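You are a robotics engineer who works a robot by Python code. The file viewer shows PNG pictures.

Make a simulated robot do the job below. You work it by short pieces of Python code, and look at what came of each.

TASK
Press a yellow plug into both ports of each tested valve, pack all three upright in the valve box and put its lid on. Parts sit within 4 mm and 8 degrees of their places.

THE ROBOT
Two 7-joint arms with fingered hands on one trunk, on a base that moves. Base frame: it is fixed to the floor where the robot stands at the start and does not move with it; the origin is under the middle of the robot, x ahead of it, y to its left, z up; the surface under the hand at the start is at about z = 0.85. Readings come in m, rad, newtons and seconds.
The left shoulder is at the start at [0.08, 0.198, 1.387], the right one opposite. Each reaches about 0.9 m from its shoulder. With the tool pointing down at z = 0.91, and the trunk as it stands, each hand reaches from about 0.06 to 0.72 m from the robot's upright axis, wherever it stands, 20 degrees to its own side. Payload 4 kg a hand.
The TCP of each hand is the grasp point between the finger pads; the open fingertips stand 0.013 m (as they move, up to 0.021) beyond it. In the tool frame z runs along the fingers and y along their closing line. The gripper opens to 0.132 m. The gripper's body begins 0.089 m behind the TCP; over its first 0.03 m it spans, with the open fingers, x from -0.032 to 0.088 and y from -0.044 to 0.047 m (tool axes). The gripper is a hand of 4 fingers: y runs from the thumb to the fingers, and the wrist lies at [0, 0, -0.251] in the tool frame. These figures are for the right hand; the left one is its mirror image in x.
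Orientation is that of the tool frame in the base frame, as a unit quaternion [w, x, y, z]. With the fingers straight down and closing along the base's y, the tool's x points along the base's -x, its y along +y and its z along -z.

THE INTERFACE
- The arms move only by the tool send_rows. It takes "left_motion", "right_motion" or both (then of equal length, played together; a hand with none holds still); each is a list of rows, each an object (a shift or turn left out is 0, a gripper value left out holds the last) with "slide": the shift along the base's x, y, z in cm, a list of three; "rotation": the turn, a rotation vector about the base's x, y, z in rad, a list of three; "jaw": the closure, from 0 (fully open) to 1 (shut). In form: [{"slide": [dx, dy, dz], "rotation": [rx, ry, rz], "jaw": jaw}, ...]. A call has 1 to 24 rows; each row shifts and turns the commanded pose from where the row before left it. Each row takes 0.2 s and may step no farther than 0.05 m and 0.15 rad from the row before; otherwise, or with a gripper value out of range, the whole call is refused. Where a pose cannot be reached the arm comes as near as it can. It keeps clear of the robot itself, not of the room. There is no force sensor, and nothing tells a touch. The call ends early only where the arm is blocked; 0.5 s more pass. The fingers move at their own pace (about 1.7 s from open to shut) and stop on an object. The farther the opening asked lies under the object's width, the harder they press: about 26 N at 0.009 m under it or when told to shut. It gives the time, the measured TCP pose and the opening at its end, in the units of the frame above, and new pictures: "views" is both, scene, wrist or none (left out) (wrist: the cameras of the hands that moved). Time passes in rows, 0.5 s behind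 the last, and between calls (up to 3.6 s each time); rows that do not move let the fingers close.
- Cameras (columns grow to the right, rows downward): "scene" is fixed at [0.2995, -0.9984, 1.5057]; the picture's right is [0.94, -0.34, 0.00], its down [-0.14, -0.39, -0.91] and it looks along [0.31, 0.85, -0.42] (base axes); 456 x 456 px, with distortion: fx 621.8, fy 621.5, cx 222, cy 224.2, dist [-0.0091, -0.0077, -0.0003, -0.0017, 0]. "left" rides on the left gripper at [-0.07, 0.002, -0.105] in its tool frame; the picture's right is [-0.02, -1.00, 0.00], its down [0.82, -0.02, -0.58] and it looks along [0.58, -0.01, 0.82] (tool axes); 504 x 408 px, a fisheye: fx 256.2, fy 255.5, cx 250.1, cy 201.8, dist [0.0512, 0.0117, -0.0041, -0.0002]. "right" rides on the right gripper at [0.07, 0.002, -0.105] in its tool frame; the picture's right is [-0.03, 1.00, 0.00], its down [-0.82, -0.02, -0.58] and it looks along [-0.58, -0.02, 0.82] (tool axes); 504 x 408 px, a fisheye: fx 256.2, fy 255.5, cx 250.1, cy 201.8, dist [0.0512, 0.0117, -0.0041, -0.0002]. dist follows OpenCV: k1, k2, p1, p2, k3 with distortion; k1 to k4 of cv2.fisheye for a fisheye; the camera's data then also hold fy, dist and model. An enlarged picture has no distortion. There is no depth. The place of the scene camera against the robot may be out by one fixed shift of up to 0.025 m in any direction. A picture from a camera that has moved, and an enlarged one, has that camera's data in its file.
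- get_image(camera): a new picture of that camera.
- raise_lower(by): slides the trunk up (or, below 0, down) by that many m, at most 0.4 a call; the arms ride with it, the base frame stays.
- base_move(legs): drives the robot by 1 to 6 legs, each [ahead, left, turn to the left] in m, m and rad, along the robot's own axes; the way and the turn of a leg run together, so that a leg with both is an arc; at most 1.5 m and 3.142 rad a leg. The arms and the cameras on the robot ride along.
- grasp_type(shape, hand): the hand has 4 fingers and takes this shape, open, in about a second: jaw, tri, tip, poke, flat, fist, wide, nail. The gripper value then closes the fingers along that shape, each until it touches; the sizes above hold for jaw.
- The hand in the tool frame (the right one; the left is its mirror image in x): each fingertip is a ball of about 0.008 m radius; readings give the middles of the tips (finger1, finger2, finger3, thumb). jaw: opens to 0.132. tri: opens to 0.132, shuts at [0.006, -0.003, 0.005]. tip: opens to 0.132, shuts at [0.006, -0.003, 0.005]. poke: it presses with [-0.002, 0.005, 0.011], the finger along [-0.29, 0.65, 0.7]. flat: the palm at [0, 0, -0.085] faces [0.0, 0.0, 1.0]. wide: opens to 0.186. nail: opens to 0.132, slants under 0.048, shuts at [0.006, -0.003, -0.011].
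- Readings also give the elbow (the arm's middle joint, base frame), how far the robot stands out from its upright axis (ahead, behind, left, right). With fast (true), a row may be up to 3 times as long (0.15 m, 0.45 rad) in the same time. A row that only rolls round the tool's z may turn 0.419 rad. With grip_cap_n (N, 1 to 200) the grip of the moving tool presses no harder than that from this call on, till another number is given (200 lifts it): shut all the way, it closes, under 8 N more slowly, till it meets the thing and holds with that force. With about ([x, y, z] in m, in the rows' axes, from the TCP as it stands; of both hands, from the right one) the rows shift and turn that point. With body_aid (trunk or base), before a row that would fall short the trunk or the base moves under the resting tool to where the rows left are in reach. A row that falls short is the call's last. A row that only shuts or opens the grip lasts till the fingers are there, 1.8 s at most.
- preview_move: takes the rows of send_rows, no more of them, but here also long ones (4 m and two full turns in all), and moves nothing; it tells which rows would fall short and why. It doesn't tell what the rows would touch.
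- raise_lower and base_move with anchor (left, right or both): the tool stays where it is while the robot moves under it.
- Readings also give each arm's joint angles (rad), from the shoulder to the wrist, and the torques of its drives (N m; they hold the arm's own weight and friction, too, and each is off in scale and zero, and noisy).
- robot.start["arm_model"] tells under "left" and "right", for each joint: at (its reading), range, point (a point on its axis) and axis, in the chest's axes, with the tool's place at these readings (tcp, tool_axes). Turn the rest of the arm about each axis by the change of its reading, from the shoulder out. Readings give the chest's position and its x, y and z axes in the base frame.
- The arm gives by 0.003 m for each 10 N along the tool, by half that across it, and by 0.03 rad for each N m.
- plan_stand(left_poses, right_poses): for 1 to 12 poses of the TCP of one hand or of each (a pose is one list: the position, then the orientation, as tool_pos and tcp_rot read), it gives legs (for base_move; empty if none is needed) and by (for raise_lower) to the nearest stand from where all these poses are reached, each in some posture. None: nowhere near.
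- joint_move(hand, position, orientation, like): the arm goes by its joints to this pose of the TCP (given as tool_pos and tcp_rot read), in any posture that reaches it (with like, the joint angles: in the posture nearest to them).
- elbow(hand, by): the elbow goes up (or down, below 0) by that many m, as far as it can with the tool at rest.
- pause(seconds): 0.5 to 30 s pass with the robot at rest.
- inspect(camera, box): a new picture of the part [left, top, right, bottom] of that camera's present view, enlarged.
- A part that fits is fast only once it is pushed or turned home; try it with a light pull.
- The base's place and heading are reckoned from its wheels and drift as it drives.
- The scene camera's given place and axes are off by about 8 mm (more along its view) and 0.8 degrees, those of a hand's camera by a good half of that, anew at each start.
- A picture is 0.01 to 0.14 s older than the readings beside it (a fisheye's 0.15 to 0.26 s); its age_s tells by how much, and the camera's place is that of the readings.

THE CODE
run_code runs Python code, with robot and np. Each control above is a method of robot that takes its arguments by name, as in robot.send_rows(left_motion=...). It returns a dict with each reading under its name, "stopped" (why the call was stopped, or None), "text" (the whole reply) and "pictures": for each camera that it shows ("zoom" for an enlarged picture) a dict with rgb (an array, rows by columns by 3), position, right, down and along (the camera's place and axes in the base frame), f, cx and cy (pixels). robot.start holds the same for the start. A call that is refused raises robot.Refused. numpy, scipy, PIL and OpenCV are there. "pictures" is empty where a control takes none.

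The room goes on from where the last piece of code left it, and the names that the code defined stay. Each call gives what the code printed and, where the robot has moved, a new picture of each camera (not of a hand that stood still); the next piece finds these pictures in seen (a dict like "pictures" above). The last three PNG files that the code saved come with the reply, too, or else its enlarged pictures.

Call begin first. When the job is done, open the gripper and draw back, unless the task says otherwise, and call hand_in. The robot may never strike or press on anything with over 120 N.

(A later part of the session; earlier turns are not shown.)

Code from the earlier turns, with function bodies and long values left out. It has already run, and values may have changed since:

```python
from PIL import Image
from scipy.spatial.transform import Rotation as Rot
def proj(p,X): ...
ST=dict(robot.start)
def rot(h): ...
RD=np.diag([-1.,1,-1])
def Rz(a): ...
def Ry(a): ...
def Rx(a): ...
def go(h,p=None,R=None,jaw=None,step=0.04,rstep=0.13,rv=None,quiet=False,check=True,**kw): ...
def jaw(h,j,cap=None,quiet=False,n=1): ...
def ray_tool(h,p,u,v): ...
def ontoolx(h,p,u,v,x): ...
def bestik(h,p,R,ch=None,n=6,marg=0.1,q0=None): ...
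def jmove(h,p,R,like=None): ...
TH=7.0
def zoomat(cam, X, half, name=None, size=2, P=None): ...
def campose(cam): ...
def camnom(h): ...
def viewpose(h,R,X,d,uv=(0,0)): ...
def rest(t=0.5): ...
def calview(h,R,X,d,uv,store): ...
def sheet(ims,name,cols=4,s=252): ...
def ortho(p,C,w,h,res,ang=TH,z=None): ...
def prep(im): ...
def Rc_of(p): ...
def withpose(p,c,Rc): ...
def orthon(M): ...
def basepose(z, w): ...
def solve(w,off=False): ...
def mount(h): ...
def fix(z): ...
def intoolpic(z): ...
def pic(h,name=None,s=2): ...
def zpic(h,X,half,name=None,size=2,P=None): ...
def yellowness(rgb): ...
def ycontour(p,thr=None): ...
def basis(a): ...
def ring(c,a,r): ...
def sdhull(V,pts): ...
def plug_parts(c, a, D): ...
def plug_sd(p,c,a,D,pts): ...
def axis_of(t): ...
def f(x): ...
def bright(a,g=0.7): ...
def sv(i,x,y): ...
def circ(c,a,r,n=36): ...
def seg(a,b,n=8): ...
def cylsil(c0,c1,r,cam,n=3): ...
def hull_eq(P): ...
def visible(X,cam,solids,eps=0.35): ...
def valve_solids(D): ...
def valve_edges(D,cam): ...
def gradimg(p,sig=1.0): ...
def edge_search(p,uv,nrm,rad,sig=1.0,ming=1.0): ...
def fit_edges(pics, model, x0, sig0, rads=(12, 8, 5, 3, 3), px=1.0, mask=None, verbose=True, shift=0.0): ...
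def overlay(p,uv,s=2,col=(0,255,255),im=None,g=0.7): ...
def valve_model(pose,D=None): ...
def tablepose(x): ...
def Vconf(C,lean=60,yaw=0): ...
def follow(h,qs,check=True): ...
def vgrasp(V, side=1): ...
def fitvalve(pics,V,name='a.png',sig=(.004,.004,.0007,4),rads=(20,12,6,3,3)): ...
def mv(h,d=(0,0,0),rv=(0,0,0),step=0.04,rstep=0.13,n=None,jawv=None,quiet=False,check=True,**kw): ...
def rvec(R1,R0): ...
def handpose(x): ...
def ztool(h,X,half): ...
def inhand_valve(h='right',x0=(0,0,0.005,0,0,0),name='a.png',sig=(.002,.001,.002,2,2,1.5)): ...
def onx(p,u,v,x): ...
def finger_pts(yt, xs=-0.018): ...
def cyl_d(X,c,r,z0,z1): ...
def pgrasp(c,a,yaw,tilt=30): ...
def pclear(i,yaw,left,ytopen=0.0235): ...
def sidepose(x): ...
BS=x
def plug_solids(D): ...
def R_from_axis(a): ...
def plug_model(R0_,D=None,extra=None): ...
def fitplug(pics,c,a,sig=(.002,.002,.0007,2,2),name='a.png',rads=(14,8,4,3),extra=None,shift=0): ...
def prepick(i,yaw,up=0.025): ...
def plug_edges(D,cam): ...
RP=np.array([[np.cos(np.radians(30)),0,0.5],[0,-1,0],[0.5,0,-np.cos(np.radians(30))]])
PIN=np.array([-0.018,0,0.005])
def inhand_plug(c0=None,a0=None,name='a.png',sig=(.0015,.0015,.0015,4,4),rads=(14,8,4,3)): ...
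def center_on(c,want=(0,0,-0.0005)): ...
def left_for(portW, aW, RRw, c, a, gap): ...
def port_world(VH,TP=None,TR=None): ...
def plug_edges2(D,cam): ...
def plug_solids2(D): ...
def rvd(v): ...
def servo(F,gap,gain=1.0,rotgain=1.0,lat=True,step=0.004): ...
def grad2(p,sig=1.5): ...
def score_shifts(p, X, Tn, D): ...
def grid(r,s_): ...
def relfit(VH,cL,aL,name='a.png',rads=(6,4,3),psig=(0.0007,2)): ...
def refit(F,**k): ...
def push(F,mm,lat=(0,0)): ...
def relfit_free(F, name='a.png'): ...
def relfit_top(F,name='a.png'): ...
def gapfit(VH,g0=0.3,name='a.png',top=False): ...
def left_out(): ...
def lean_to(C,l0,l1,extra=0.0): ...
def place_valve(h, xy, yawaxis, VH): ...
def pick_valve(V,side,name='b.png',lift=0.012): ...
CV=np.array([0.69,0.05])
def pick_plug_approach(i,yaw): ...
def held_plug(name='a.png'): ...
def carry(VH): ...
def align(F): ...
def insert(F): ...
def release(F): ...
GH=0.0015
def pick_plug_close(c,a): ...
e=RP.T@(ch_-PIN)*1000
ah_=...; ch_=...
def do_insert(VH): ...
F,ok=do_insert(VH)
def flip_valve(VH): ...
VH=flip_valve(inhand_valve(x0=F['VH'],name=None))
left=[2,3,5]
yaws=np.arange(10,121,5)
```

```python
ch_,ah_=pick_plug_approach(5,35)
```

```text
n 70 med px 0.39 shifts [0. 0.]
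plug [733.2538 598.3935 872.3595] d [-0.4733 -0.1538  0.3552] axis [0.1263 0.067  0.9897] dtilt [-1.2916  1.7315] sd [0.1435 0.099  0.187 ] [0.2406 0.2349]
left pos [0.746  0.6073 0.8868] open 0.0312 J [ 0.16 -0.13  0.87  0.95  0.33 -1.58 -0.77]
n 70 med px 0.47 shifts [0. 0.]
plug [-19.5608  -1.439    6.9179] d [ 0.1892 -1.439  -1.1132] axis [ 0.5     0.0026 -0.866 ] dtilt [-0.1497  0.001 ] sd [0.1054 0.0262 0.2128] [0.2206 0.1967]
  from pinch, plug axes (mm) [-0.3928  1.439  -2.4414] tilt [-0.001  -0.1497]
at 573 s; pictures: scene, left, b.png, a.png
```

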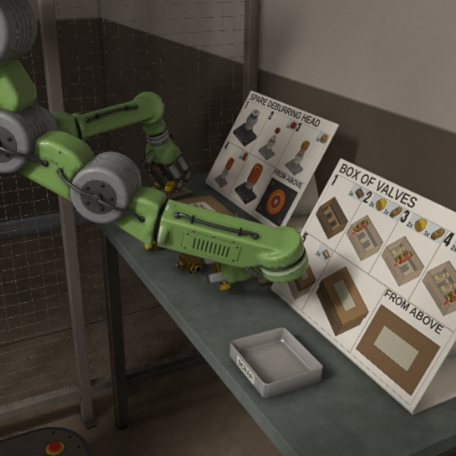

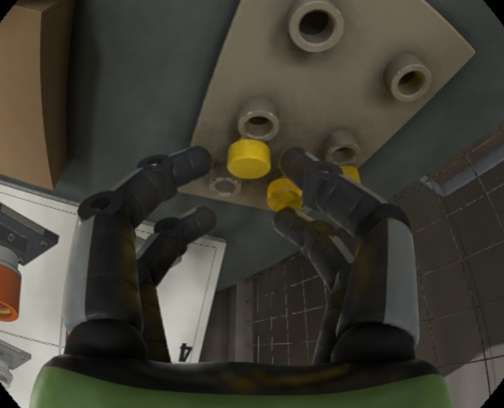

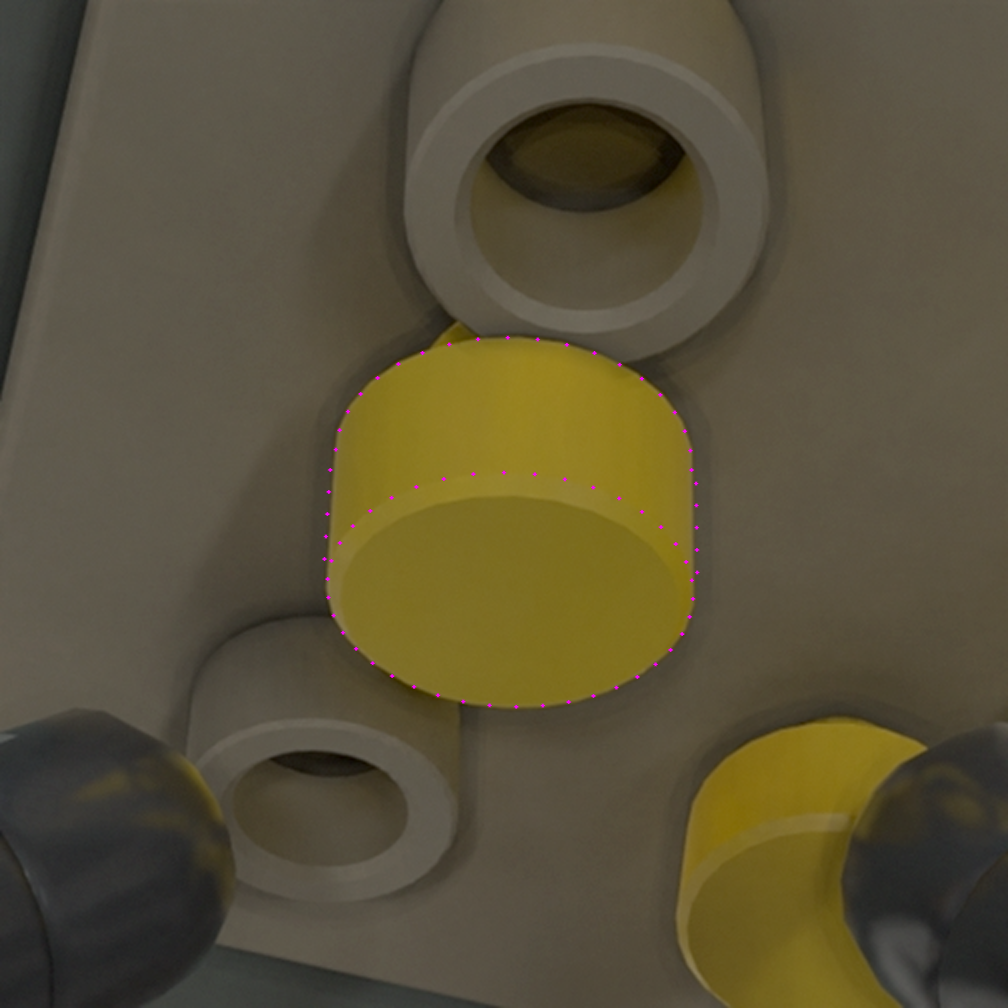

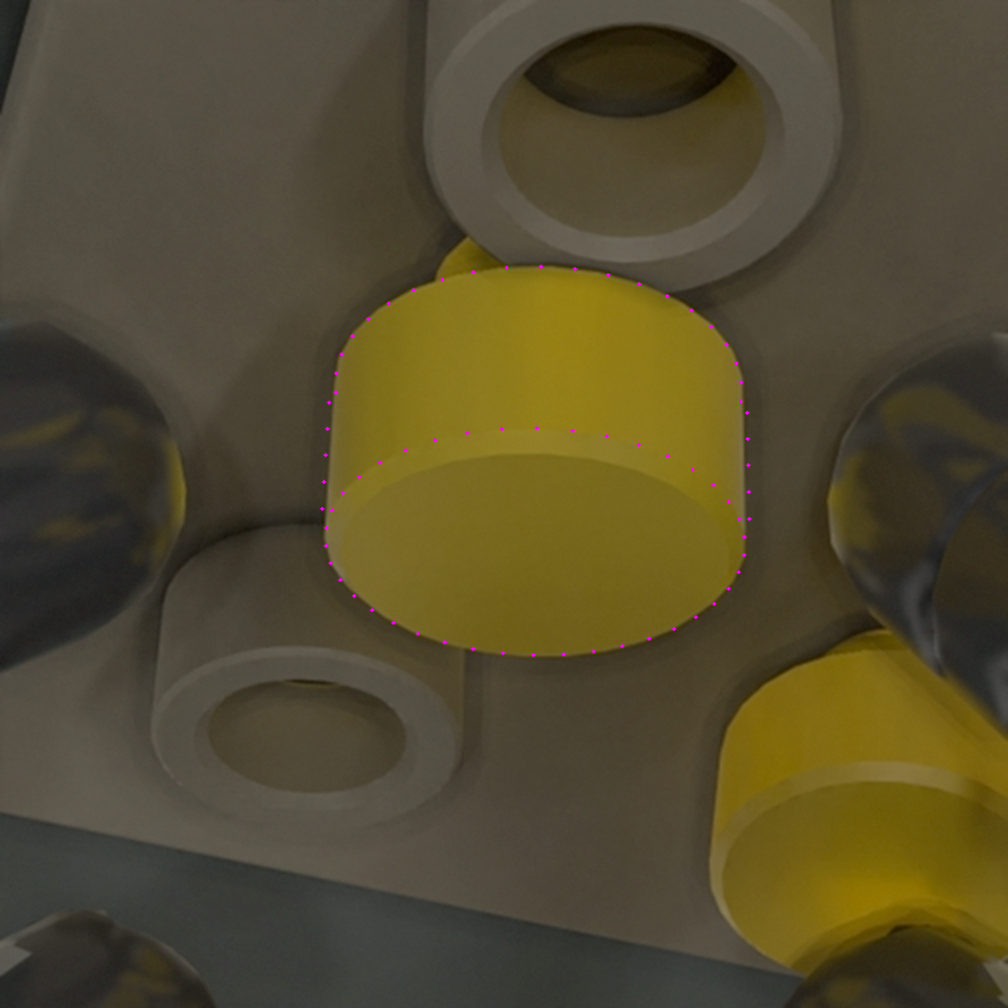

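```python
def tip_more(deg):
    R=rot('left'); rv=R@np.radians([0,deg,0]); arm=R@PIN
    mv('left',arm-Rot.from_rotvec(rv).as_matrix()@arm,rv,rstep=0.04,quiet=True); rest()
    print('idle pair rise',(rot('left')-R)[2,0]*36)
    return Ry(-deg)
def pick_plug_close(c,a):
    c0=PIN-RP[:,2]*GH
    center_on(c,want=(0.0003,0,-GH)); rest(); c,a=inhand_plug(c0,a,name='c.png')
    e=RP.T@(c-PIN)*1000
    if abs(e[0]-0.3)>1.2 or abs(e[1])>0.8 or abs(e[2]+GH*1000)>0.7:
        center_on(c,want=(0.0003,0,-GH)); rest(); c,a=inhand_plug(c0,a,name='c.png')
    jaw('left',1,cap=4,quiet=True); jaw('left',1,n=3,quiet=True); jaw('left',1,cap=200,n=3)
    mv('left',[0,0,0.02],step=0.005,quiet=True); rest()
    return held_plug()
dR=tip_more(6); ch_,ah_=inhand_plug(PIN+dR@(ch_-PIN),dR@ah_,name=None)
ch_,ah_=pick_plug_close(ch_,ah_)
```

```text
idle pair rise 3.2722859853196846
n 74 med px 0.47 shifts [0. 0.]
plug [-19.3664  -1.3481   7.4252] d [0.3863 0.0908 0.681 ] axis [ 0.581   0.0032 -0.8139] dtilt [-0.0343  0.476 ] sd [0.114  0.0263 0.2317] [0.1813 0.1853]
  from pinch, plug axes (mm) [ 0.0292  1.3481 -2.7835] tilt [ 5.5144 -0.184 ]
n 70 med px 0.48 shifts [0. 0.]
plug [-18.57    -0.6266   7.2363] d [ 0.18   -0.6266  0.9373] axis [ 0.58    0.0034 -0.8146] dtilt [-0.0128  0.073 ] sd [0.1178 0.0262 0.2349] [0.1809 0.1925]
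  from pinch, plug axes (mm) [ 0.6245  0.6266 -2.2217] tilt [ 5.4417 -0.1968]
n 71 med px 0.47 shifts [0. 0.]
plug [-18.6668   0.5257   6.3775] d [0.0832 0.5257 0.0785] axis [ 0.579   0.004  -0.8153] dtilt [-0.0349  0.0709] sd [0.1159 0.0262 0.2299] [0.1839 0.1887]
  from pinch, plug axes (mm) [ 0.1113 -0.5257 -1.5263] tilt [ 5.3711 -0.2317]
jaw 1 0.0112 [[-0.0173, 0.0173, 0.0038], [0.018, 0.0049, 0.0041], [0.0179, -0.0052, 0.0028], [-0.0183, -0.0127, 0.0045]]
n 76 med px 0.36 shifts [0. 0.]
held plug from pinch (mm) [-0.63 -1.87  0.13] tilt [ 7.8 -1.7]
at 580 s; pictures: scene, left, c.png, a.png
```

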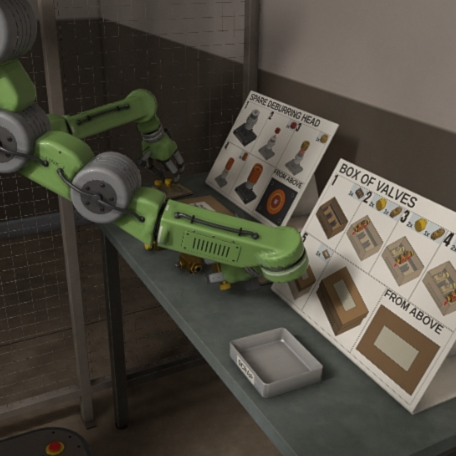

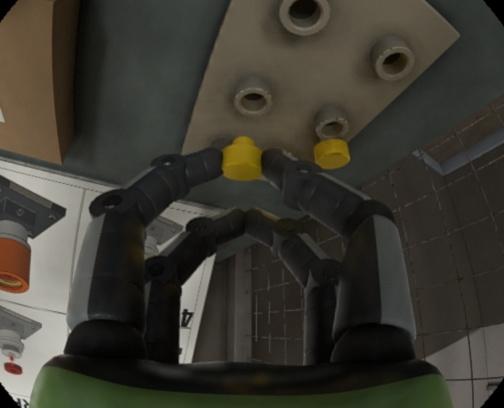

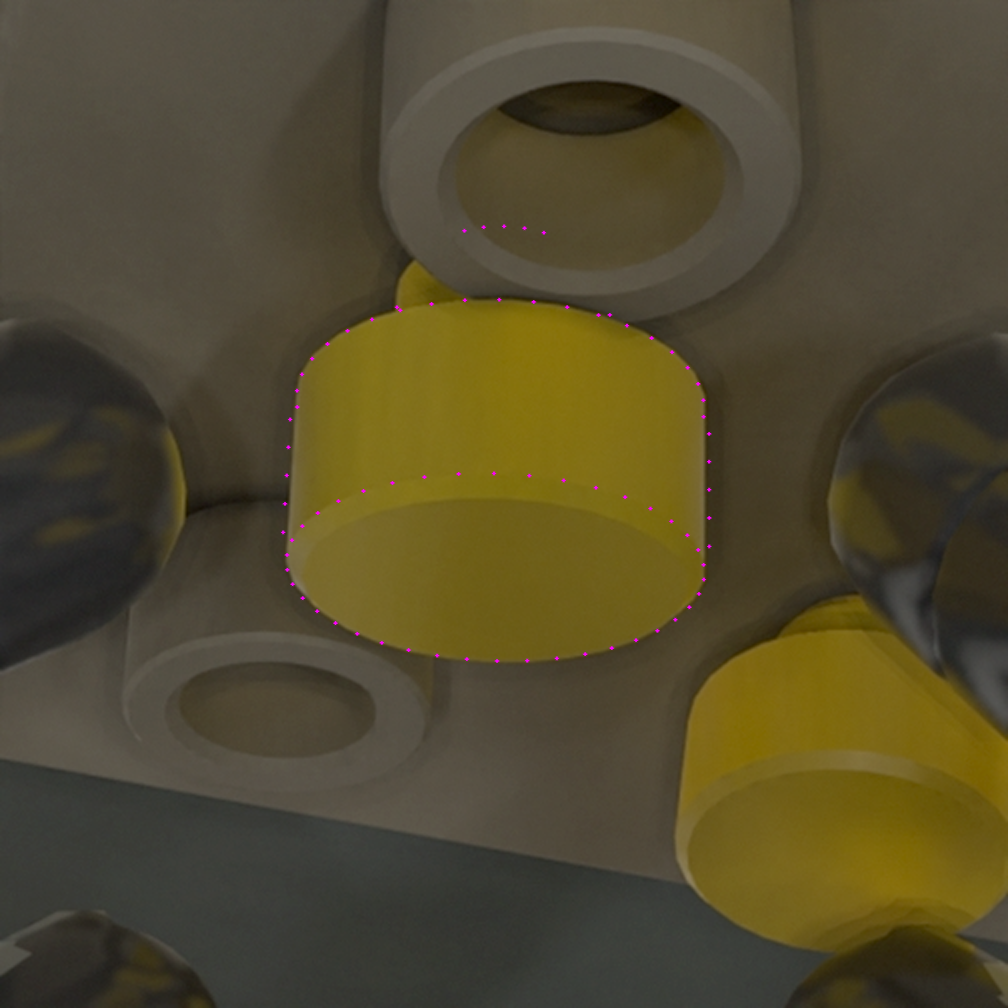

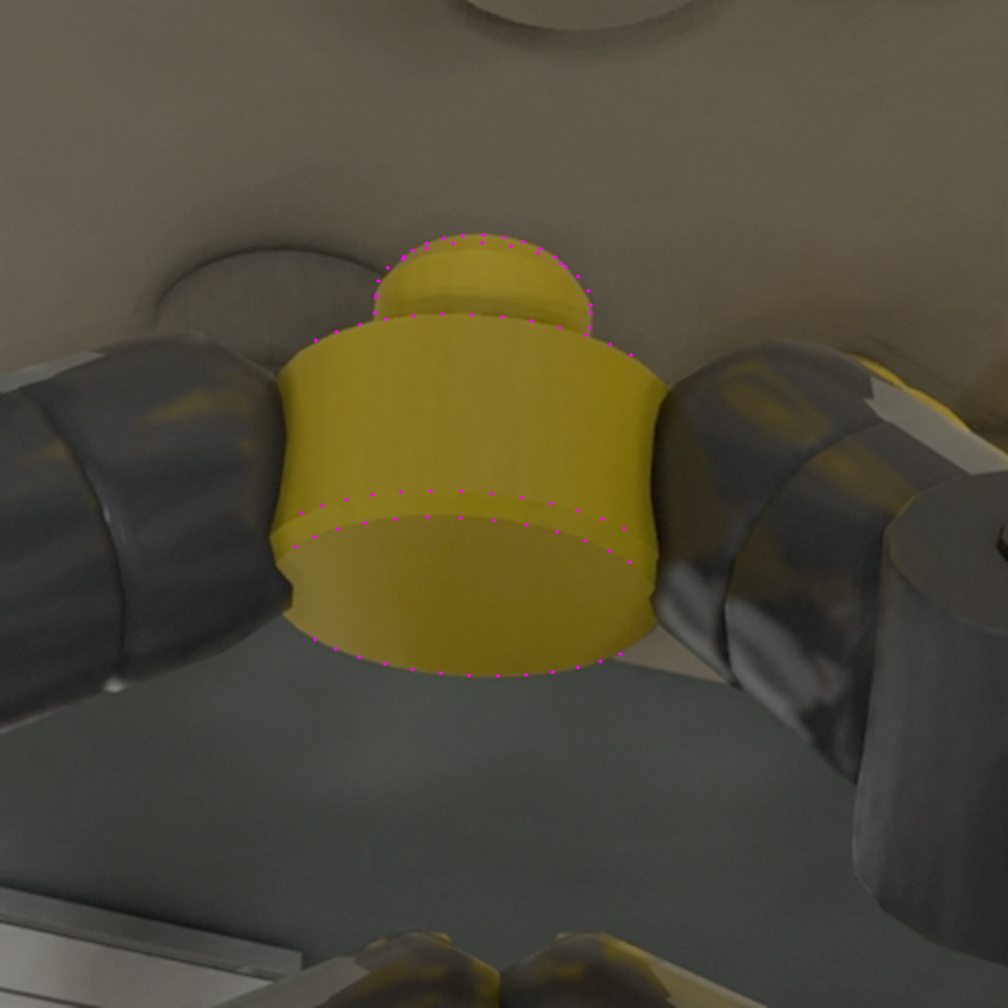

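```python
VH=np.array([0.0007,0.0013,0.0040,0.1,0.3,-0.2]); F,ok=do_insert(VH)
```

```text
n 77 med px 0.39 shifts [0. 0.]
held plug from pinch (mm) [-1.   -1.8   0.31] tilt [ 7.8 -0.8]
left pos [0.6907 0.0754 0.977 ] open 0.0112 J [-0.41 -0.09  0.7   0.97  1.56 -1.43 -2.54]
n 304 med px 0.47 shifts [0. 0. 0. 0.]
gap 15.46  tip y,z 0.12 3.72  head y,z 0.27 3.62 tilt y,z 0.7 -0.4 | valve in hand [0.65 1.01 4.77] [-0.5 -0.6 -0.1] | kin [ 0.4 -1.  -4.4] | plug in hand [-1.16 -1.82  0.9 ] [ 7.  -1.7]
n 293 med px 0.38 shifts [0. 0. 0. 0.]
gap 10.62  tip y,z -0.50 0.29  head y,z -0.53 0.18 tilt y,z -0.1 -0.4 | valve in hand [0.66 1.02 4.92] [-0.5 -0.4 -0.2] | kin [ 1.4 -0.6 -3.2] | plug in hand [-0.85 -1.81  0.68] [ 7.1 -1.7]
n 292 med px 0.38 shifts [0. 0. 0. 0.]
gap 9.59  tip y,z 0.13 0.02  head y,z 0.09 -0.11 tilt y,z -0.2 -0.6 | valve in hand [0.69 1.   5.05] [-0.4 -0.2 -0.1] | kin [ 1.2 -0.7 -3.7] | plug in hand [-0.74 -1.81  0.61] [ 7.1 -1.7]
n 238 med px 0.42 shifts [0. 0. 0. 0.]
gap 6.70  tip y,z 0.04 0.06  head y,z -0.20 -0.04 tilt y,z -1.0 -0.5 | valve in hand [0.87 1.03 4.95] [-0.4 -0.3  0.1] | kin [ 0.4  1.1 -4.6] | plug in hand [-1.42 -1.77  0.72] [ 6.9 -0.5]
   force ~2.0 N
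n 227 med px 0.4 shifts [0. 0. 0. 0.]
gap 5.12  tip y,z -0.06 0.04  head y,z -0.31 -0.31 tilt y,z -1.1 -1.5 | valve in hand [1.02 1.03 4.72] [-0.2 -0.2  0.1] | kin [ 1.3 -0.3 -4.7] | plug in hand [-1.58 -1.74  1.14] [ 5.8 -0.4]
   force ~4.1 N
n 196 med px 0.44 shifts [0. 0. 0. 0.]
gap 3.30  tip y,z -0.02 0.57  head y,z -0.22 0.16 tilt y,z -0.9 -1.8 | valve in hand [0.65 0.99 5.15] [-0.2 -0.2  0.2] | kin [-0.4  0.7 -3.8] | plug in hand [-0.9  -1.77  0.95] [ 5.5 -0.4]
   force ~6.4 N
n 191 med px 0.39 shifts [0. 0. 0. 0.]
gap -0.13  tip y,z 0.00 0.41  head y,z -0.06 0.31 tilt y,z -0.3 -0.5 | valve in hand [0.68 1.12 5.28] [-0.3 -0.1  0.4] | kin [ 0.9 -0.4 -3. ] | plug in hand [-0.83 -1.96  1.04] [ 7.  -0.8]
   force ~6.7 N
n 192 med px 0.39 shifts [0. 0. 0. 0.]
gap -0.15  tip y,z 0.01 0.33  head y,z 0.04 0.27 tilt y,z 0.1 -0.3 | valve in hand [0.49 1.14 5.53] [-0.6 -0.   0.5] | kin [ 1.   0.3 -3.3] | plug in hand [-0.84 -1.99  1.39] [ 7.2 -0.9]
   force ~9.2 N
n 189 med px 0.38 shifts [0. 0. 0. 0.]
gap -0.19  tip y,z -0.11 0.27  head y,z -0.11 0.25 tilt y,z -0.0 -0.1 | valve in hand [0.52 1.13 5.24] [-0.3 -0.1  0.3] | kin [ 1.3 -0.1 -3.2] | plug in hand [-1.03 -2.01  1.71] [ 7.2 -0.9]
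   force ~11.5 N
seated True
gap -0.18 tilt 0.6 0.4 | valve [0.07 1.01 6.  ] [-0.8 -0.6 -0.2] | J5 1.48 J6 1.13 z 0.9090
at 612 s; pictures: scene, left, a.png, b.png
```

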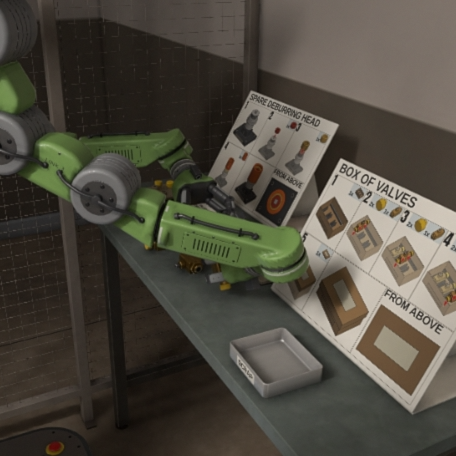

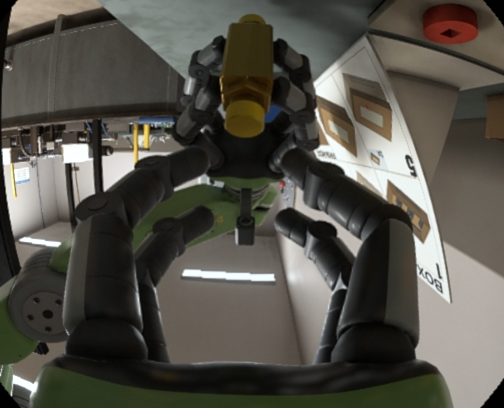

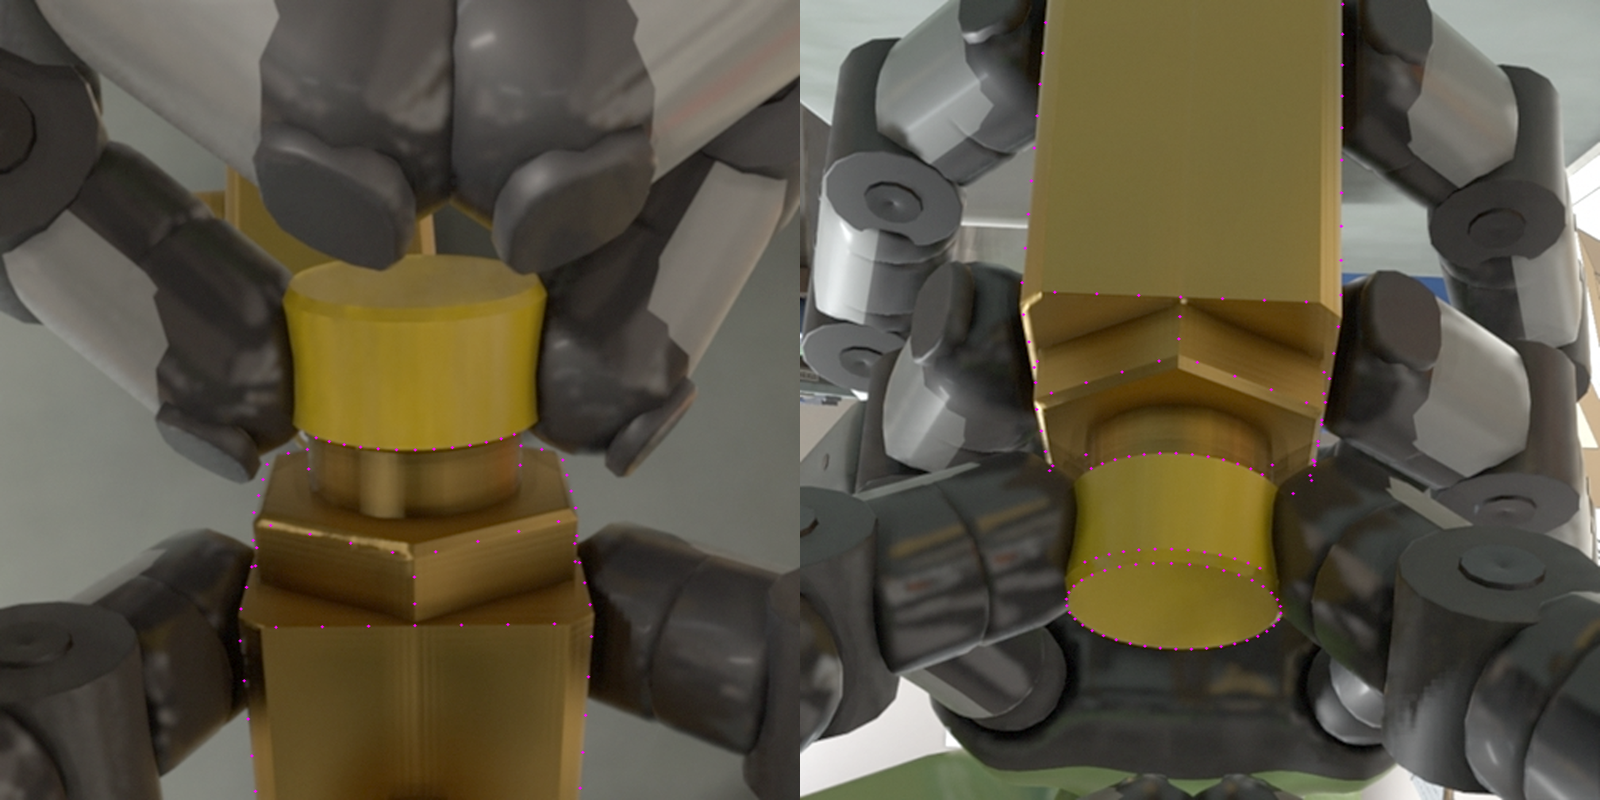

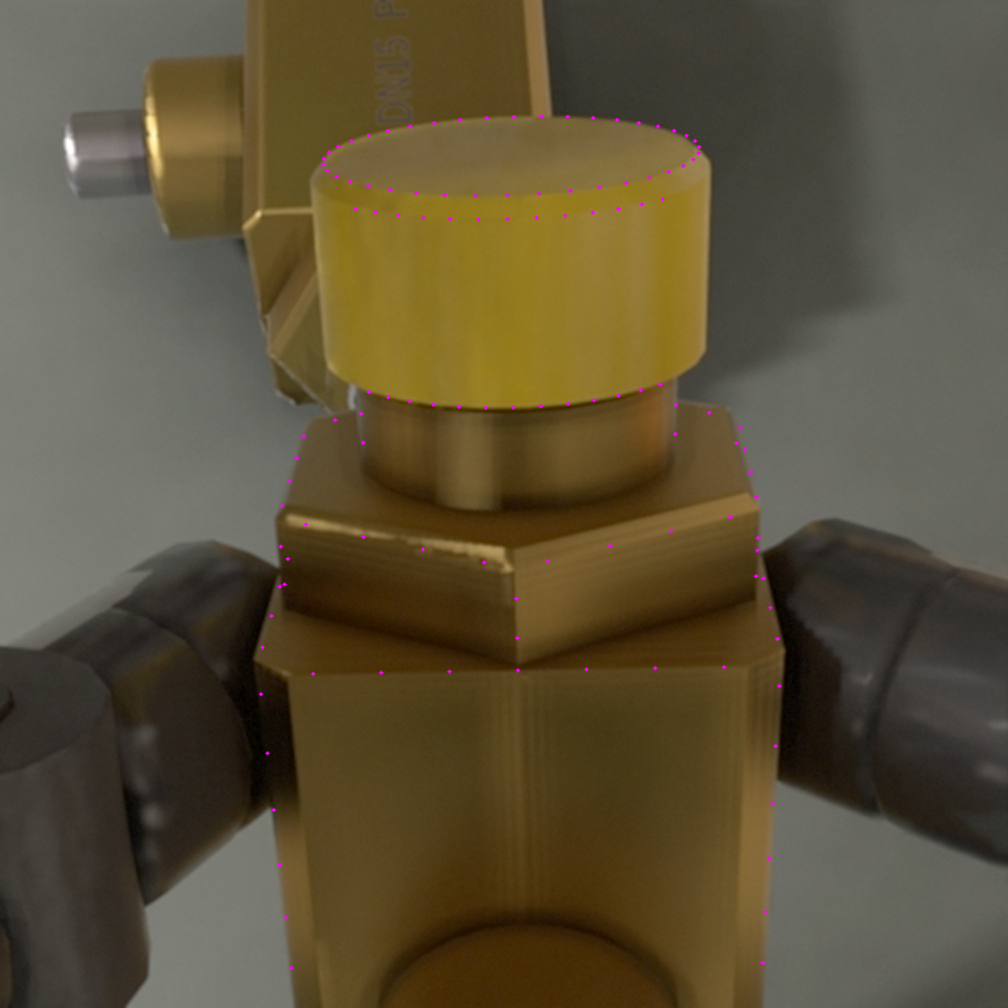

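```python
VH=F['VH'].copy()
left_out()
lean_to(CV,60,0,0.010)
mv('right',[0,0,0.045],step=0.012)
go('right',[0.745,0.12,0.93],Rz(TH)@RD,step=0.015,rstep=0.1)
go('right',[0.765,0.245,0.91],None,step=0.015)
VH=inhand_valve(x0=VH,name=None)
PA=place_valve('right',np.array([0.765,0.245]),TH+180,VH); rest()
z=zpic('right',PA[:3],70); PA=fitvalve([z],PA,'b.png')
jaw('right',0.25)
def endgrasp(B):
    R=Rz(B[3]-90)@RD; return np.array(B[:3])-R@[-0.018,0,0.005],R
pg,Rg=endgrasp(BS); go('right',pg+[0,0,0.07],Rg); rest()
z=zpic('right',BS[:3],70); m=valve_model(sidepose); BS,sd=fit_edges([z],m,BS,(.003,.003,.0007,3),rads=(15,8,4,3)); print(BS)
X,_,vis=m(BS,z,True); Image.fromarray(overlay(z,proj(z,X[vis]))).save('a.png')
```

```text
left pos [0.6802 0.4796 1.0201] open 0.0343 J [ 0.34 -0.13  1.19  0.83  1.8  -2.7  -2.08] perr [ 0.2 -0.4  0.1] rerr [-0.3  -0.05 -0.1 ]
right pos [0.6904 0.0499 0.8822] open 0.0228 J [ 0.09 -0.32  0.93  1.17  0.79 -2.22  0.7 ]
right pos [0.6896 0.052  0.9295] open 0.0228 J [ 0.09 -0.36  1.07  1.18  0.92 -2.41  0.83]
right pos [0.745  0.1192 0.9287] open 0.0228 J [-0.07 -0.    0.76  1.16  0.95 -2.47 -0.55] perr [ 0.  -0.8 -1.3] rerr [-0.44 -0.26  0.11]
right pos [0.7651 0.2446 0.9087] open 0.0228 J [-0.31  0.25  0.6   0.93  0.78 -2.21 -0.48] perr [ 0.1 -0.4 -1.3]
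n 143 med px 0.45 shifts [0. 0.]
in hand [0.5162 1.0236 5.6308] [-0.5859 -1.0343  0.0832] sd [0.0829 0.0484 0.1025] [0.1271 0.124  0.0942]
right pos [0.766  0.2464 0.9363] open 0.0505 J [-0.31  0.25  0.7   0.85  0.84 -2.3  -0.43]
n 133 med px 0.3 shifts [0. 0.]
valve [  0.7655   0.2457   0.8678 187.4813] d [0.4525 0.7454 1.2136]
jaw 0.25 0.0962 [[0.0184, 0.0575, 0.0045], [-0.0182, 0.0579, 0.0052], [-0.0179, -0.0578, 0.0056], [0.018, -0.0571, 0.0051]]
right pos [0.645  0.1626 0.9413] open 0.0963 J [-0.24 -0.43  1.05  1.33  1.   -2.53 -0.37] perr [-0.3 -1.8  1.1] rerr [ 0.04 -0.46  0.1 ]
n 138 med px 0.56 shifts [0. 0.]
[ 0.6622  0.1656  0.8661 99.4837]
at 639 s; pictures: scene, right, left, b.png, a.png
```

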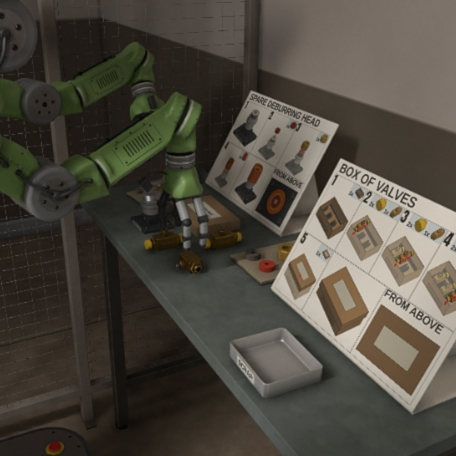

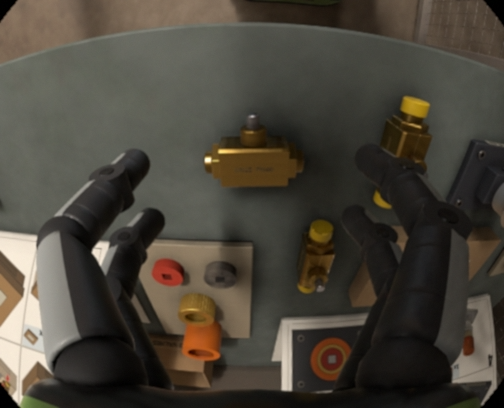

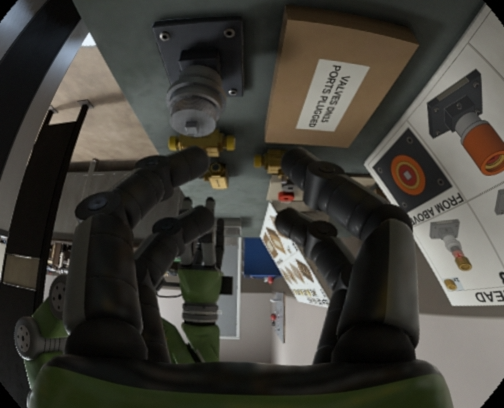

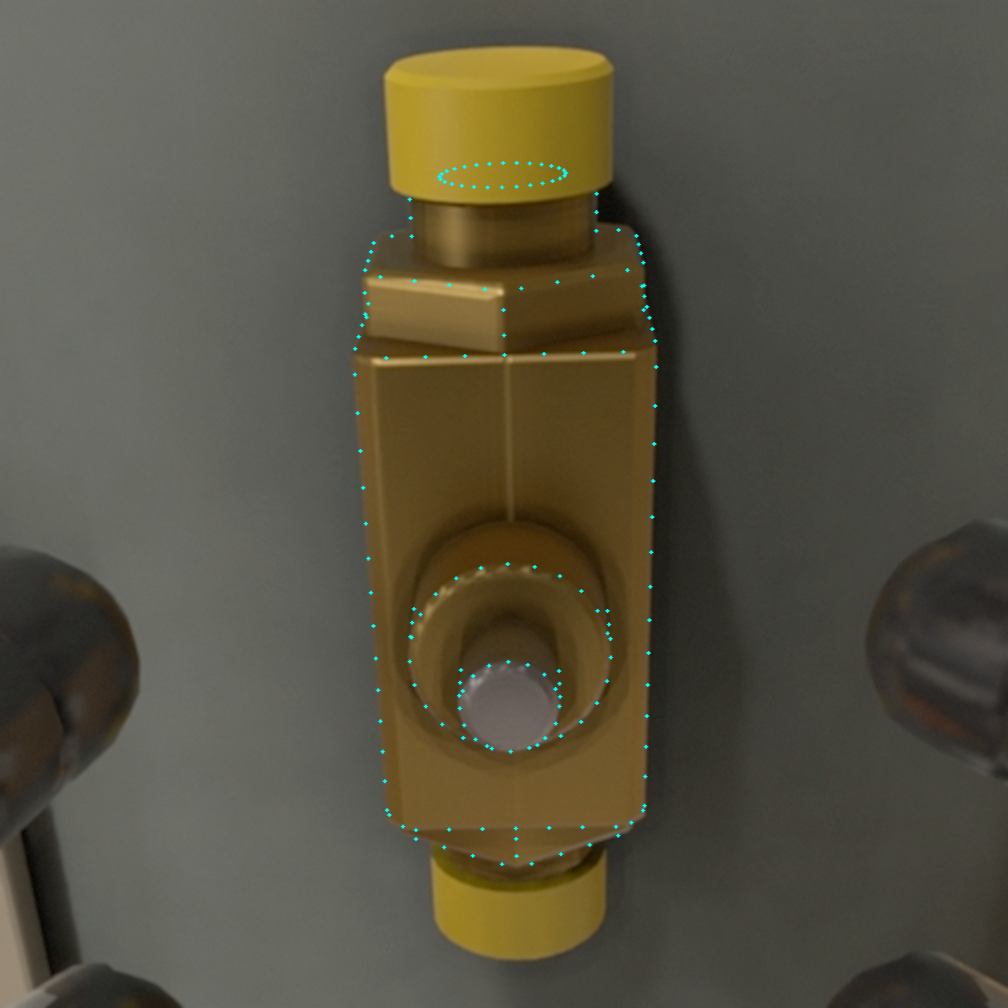

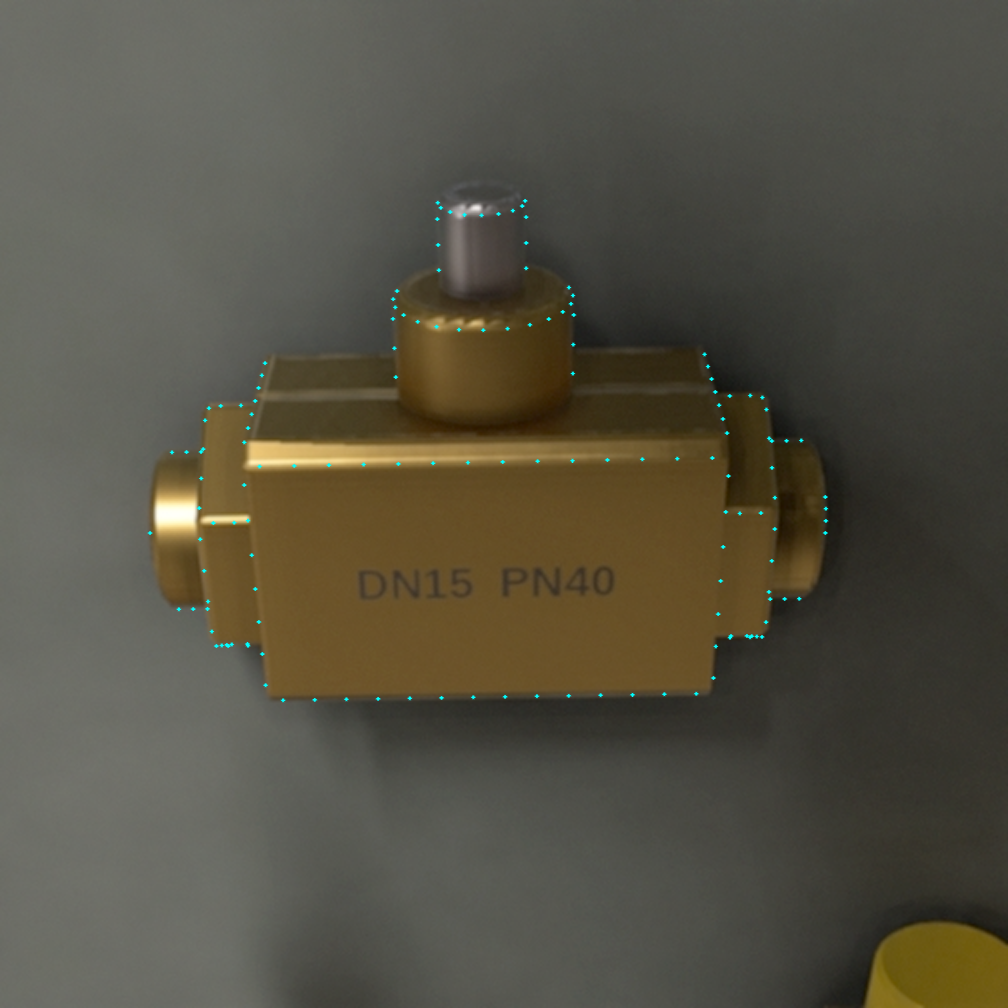

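```python
pg,Rg=endgrasp(BS); pg[2]-=0.0005
mv('right',pg-z['TP'],rvec(Rg,z['TR']),step=0.012); rest()
Image.fromarray(bright(ztool('right',np.array([-0.015,0,0.005]),100)['rgb'])).save('b.png')
jaw('right',0.55,cap=10,n=2); jaw('right',0.55,cap=200,n=3)
mv('right',[0,0,0.008],step=0.004); rest()
RE0=np.array([[0,0,1.],[1,0,0],[0,1,0]])   # valve axes in the tool frame: x along tool y, stem along tool x
def endpose(x): return np.array(x[:3]),rvd(x[3:6])@RE0
def inhand_end(x0,name='a.png'):
    p=intoolpic(ztool('right',np.array([-0.012,0,0.003]),90)); m=valve_model(endpose)
    x,sd=fit_edges([p],m,x0,(.002,.002,.002,2,5,2),rads=(16,8,4,3)); print('end hold',x[:3]*1000,x[3:],ST['right_opening'])
    if name: X,_,vis=m(x,p,True); Image.fromarray(overlay(p,proj(p,X[vis]))).save(name)
    return x
EH=inhand_end([-0.018,0,0.0045,0,0,0])
```

```text
right pos [0.6462 0.1648 0.8698] open 0.0963 J [-0.24 -0.33  0.8   1.32  0.81 -2.25 -0.56]
jaw 0.55 0.0613 [[0.0179, 0.0365, 0.0046], [-0.0176, 0.0398, 0.0053], [-0.0181, -0.0404, 0.0053], [0.0178, -0.0381, 0.0054]]
jaw 0.55 0.0605 [[0.0179, 0.0365, 0.0046], [-0.0171, 0.0402, 0.0053], [-0.018, -0.0386, 0.0051], [0.0178, -0.0381, 0.0054]]
right pos [0.6462 0.1627 0.8742] open 0.0604 J [-0.24 -0.34  0.82  1.32  0.82 -2.27 -0.55]
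n 133 med px 0.37 shifts [0. 0.]
end hold [-17.4986  -0.0966   4.6687] [-0.0679 -1.73   -0.0537] 0.0603
at 647 s; pictures: scene, right, b.png, a.png
```

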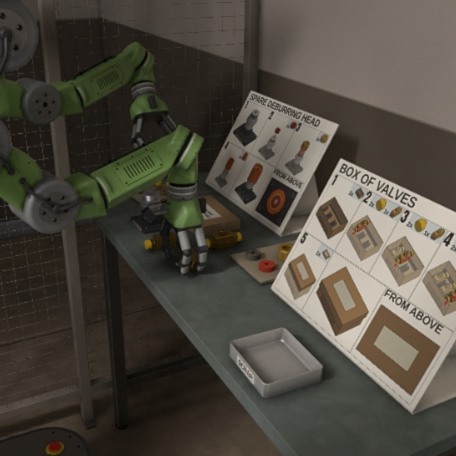

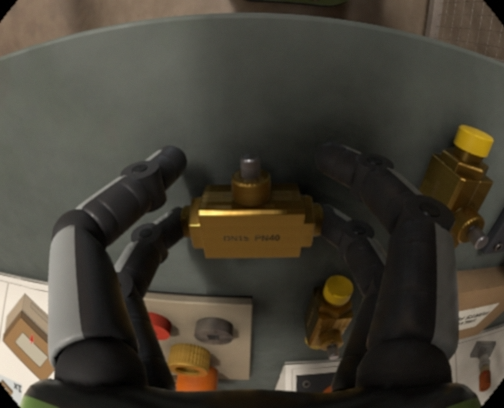

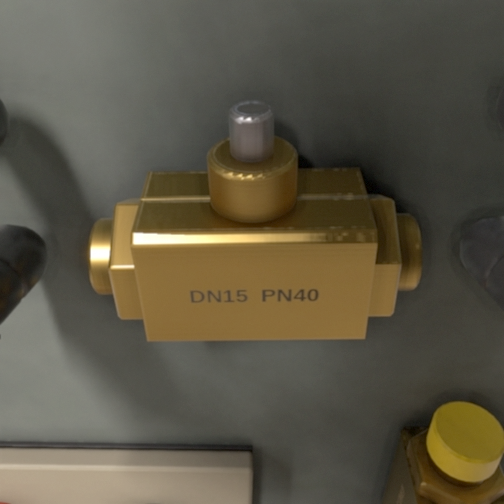

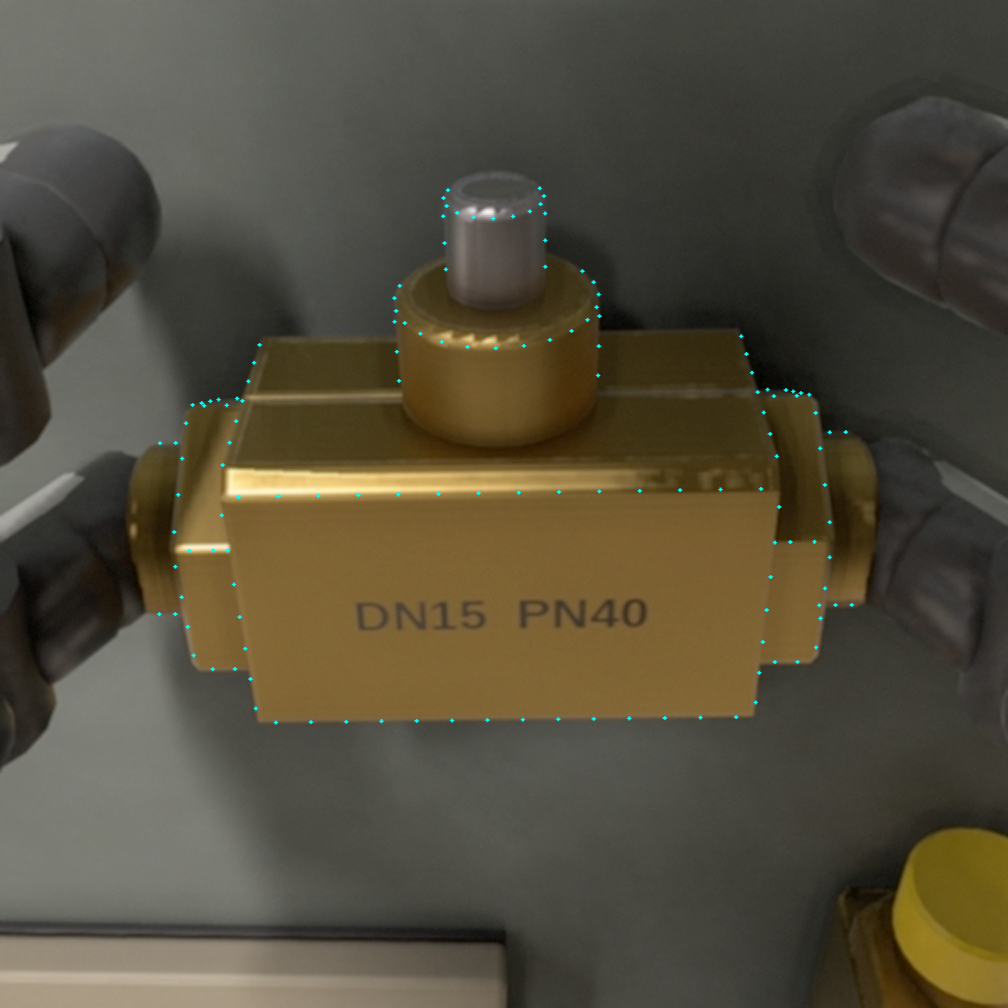

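```python
jaw('right',0.6,n=3)
def endconf(C,lean):
    R=Rz(TH)@Rx(lean)@Rz(-90)@RD; return np.array(C)-R@[-0.018,0,0.005],R
mv('right',[0,0,0.006],step=0.004,quiet=True)
go('right',[0.667,0.10,0.882],None,step=0.012)
go('right',*endconf([0.685,0.09,0.877],0),step=0.012,rstep=0.08)
EH=inhand_end(EH,None)
for lean in (20,40,55,70):
    go('right',*endconf([0.685,0.09,0.877],lean),step=0.01,rstep=0.05); EH=inhand_end(EH)
```

```text
jaw 0.6 0.0541 [[0.0172, 0.0332, 0.0048], [-0.0172, 0.0371, 0.0045], [-0.0179, -0.0383, 0.0052], [0.0184, -0.0342, 0.0054]]
right pos [0.6674 0.0992 0.8802] open 0.0531 J [-0.05 -0.33  0.83  1.32  0.84 -2.31 -0.72] perr [ 0.4 -0.8 -1.8]
right pos [0.6812 0.1098 0.8845] open 0.0530 J [-0.07 -0.39  1.07  1.07  0.76 -2.18  0.84] perr [-1.6  1.9  2.5] rerr [ 0.01 -0.16 -0.19]
n 106 med px 0.74 shifts [0. 0.]
end hold [-17.9734   0.5106   6.5028] [-0.8642  0.1245  0.3068] 0.053
right pos [0.6852 0.1024 0.8864] open 0.0530 J [ 0.17 -0.36  1.07  1.    1.13 -2.21  0.67] perr [ 2.1 -2.7 -1.5] rerr [0.07 0.04 0.25]
n 102 med px 0.85 shifts [0. 0.]
end hold [-17.5905   0.679    7.298 ] [-0.9016  2.1375 -1.0467] 0.053
right pos [0.6819 0.1024 0.8941] open 0.0530 J [ 0.36 -0.28  1.05  0.82  1.49 -2.28  0.56] perr [-1.8  1.9  1.7] rerr [-0.08  0.09 -0.15]
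n 105 med px 0.78 shifts [0. 0.]
end hold [-18.313    0.273    7.5523] [0.1283 0.6025 0.0437] 0.053
right pos [0.6864 0.0956 0.8944] open 0.0530 J [ 0.47 -0.12  0.95  0.59  1.74 -2.35  0.47] perr [ 2.2 -0.6 -0.2] rerr [-0.03  0.14 -0.26]
n 96 med px 0.64 shifts [0. 0.]
end hold [-17.9213   0.3777   6.9388] [-0.8045 -3.7546  0.863 ] 0.053
right pos [0.6836 0.0896 0.8952] open 0.0530 J [ 0.54  0.1   0.76  0.34  1.97 -2.45  0.39] perr [-1.2 -1.8 -0.4] rerr [-0.09  0.17 -0.05]
n 100 med px 0.73 shifts [0. 0.]
end hold [-18.1871   0.4628   5.5569] [ -0.4625 -10.8881  -0.6533] 0.053
at 664 s; pictures: scene, right, a.png
```

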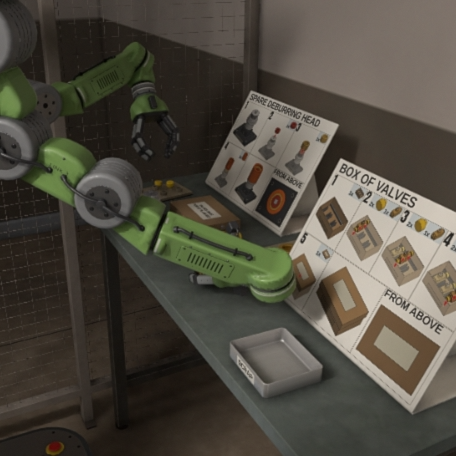

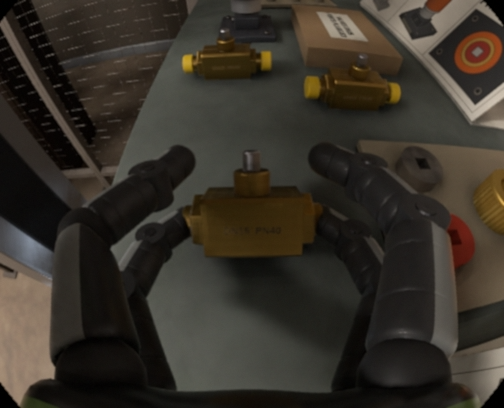

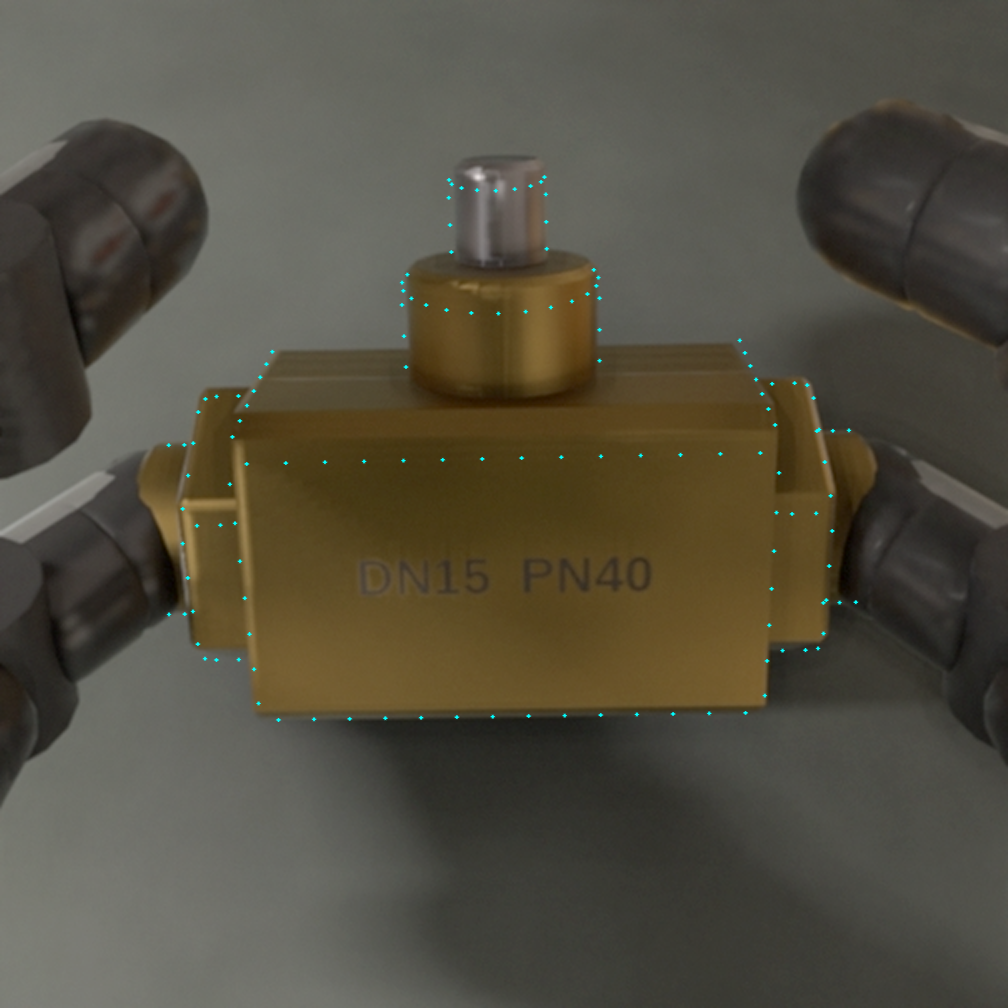

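```python
def inhand_end(x0,name='a.png',span=24):
    z=ztool('right',np.array([-0.012,0,0.003]),90); p=intoolpic(z); m=valve_model(endpose); best=(-1,)
    G=grid(0.003,0.0005)
    for r_ in np.arange(-span,span+.1,3):
        x=np.array(x0,float); x[4]+=r_; x[3]=x[5]=0; X,Tn,vis=m(x,p,True); sc=score_shifts(p,X[vis],Tn[vis],G)/vis.sum(); k=sc.argmax()
        if sc[k]>best[0]: x[:3]+=G[k]; best=(sc[k],x)
    x,sd=fit_edges([p],m,best[1],(.002,.002,.002,2,3,2),rads=(8,4,3))
    c,R=endpose(x); cW=z['TP']+z['TR']@c; RW=z['TR']@R
    low=min((cW+RW@np.array([0,sy*a,-b])/1000)[2] for sy in(1,-1) for a,b in((13.9,14.3),(12.6,15.6)))
    print('end hold',x[:3]*1000,x[3:],'centre',cW,'stem off vertical',np.degrees(np.arccos(RW[2,2])),'lowest',low)
    if name: X,_,vis=m(x,p,True); Image.fromarray(overlay(p,proj(p,X[vis]))).save(name)
    return x,cW,RW
EH,cW,RW=inhand_end(EH)
```

```text
n 120 med px 0.64 shifts [0. 0.]
end hold [-18.3545   0.3867   5.9245] [  0.0464 -18.3779  -0.0184] centre [0.6835 0.0881 0.8764] stem off vertical 38.47326302992836 lowest 0.8563491182582337
at 664 s; pictures: a.png
```

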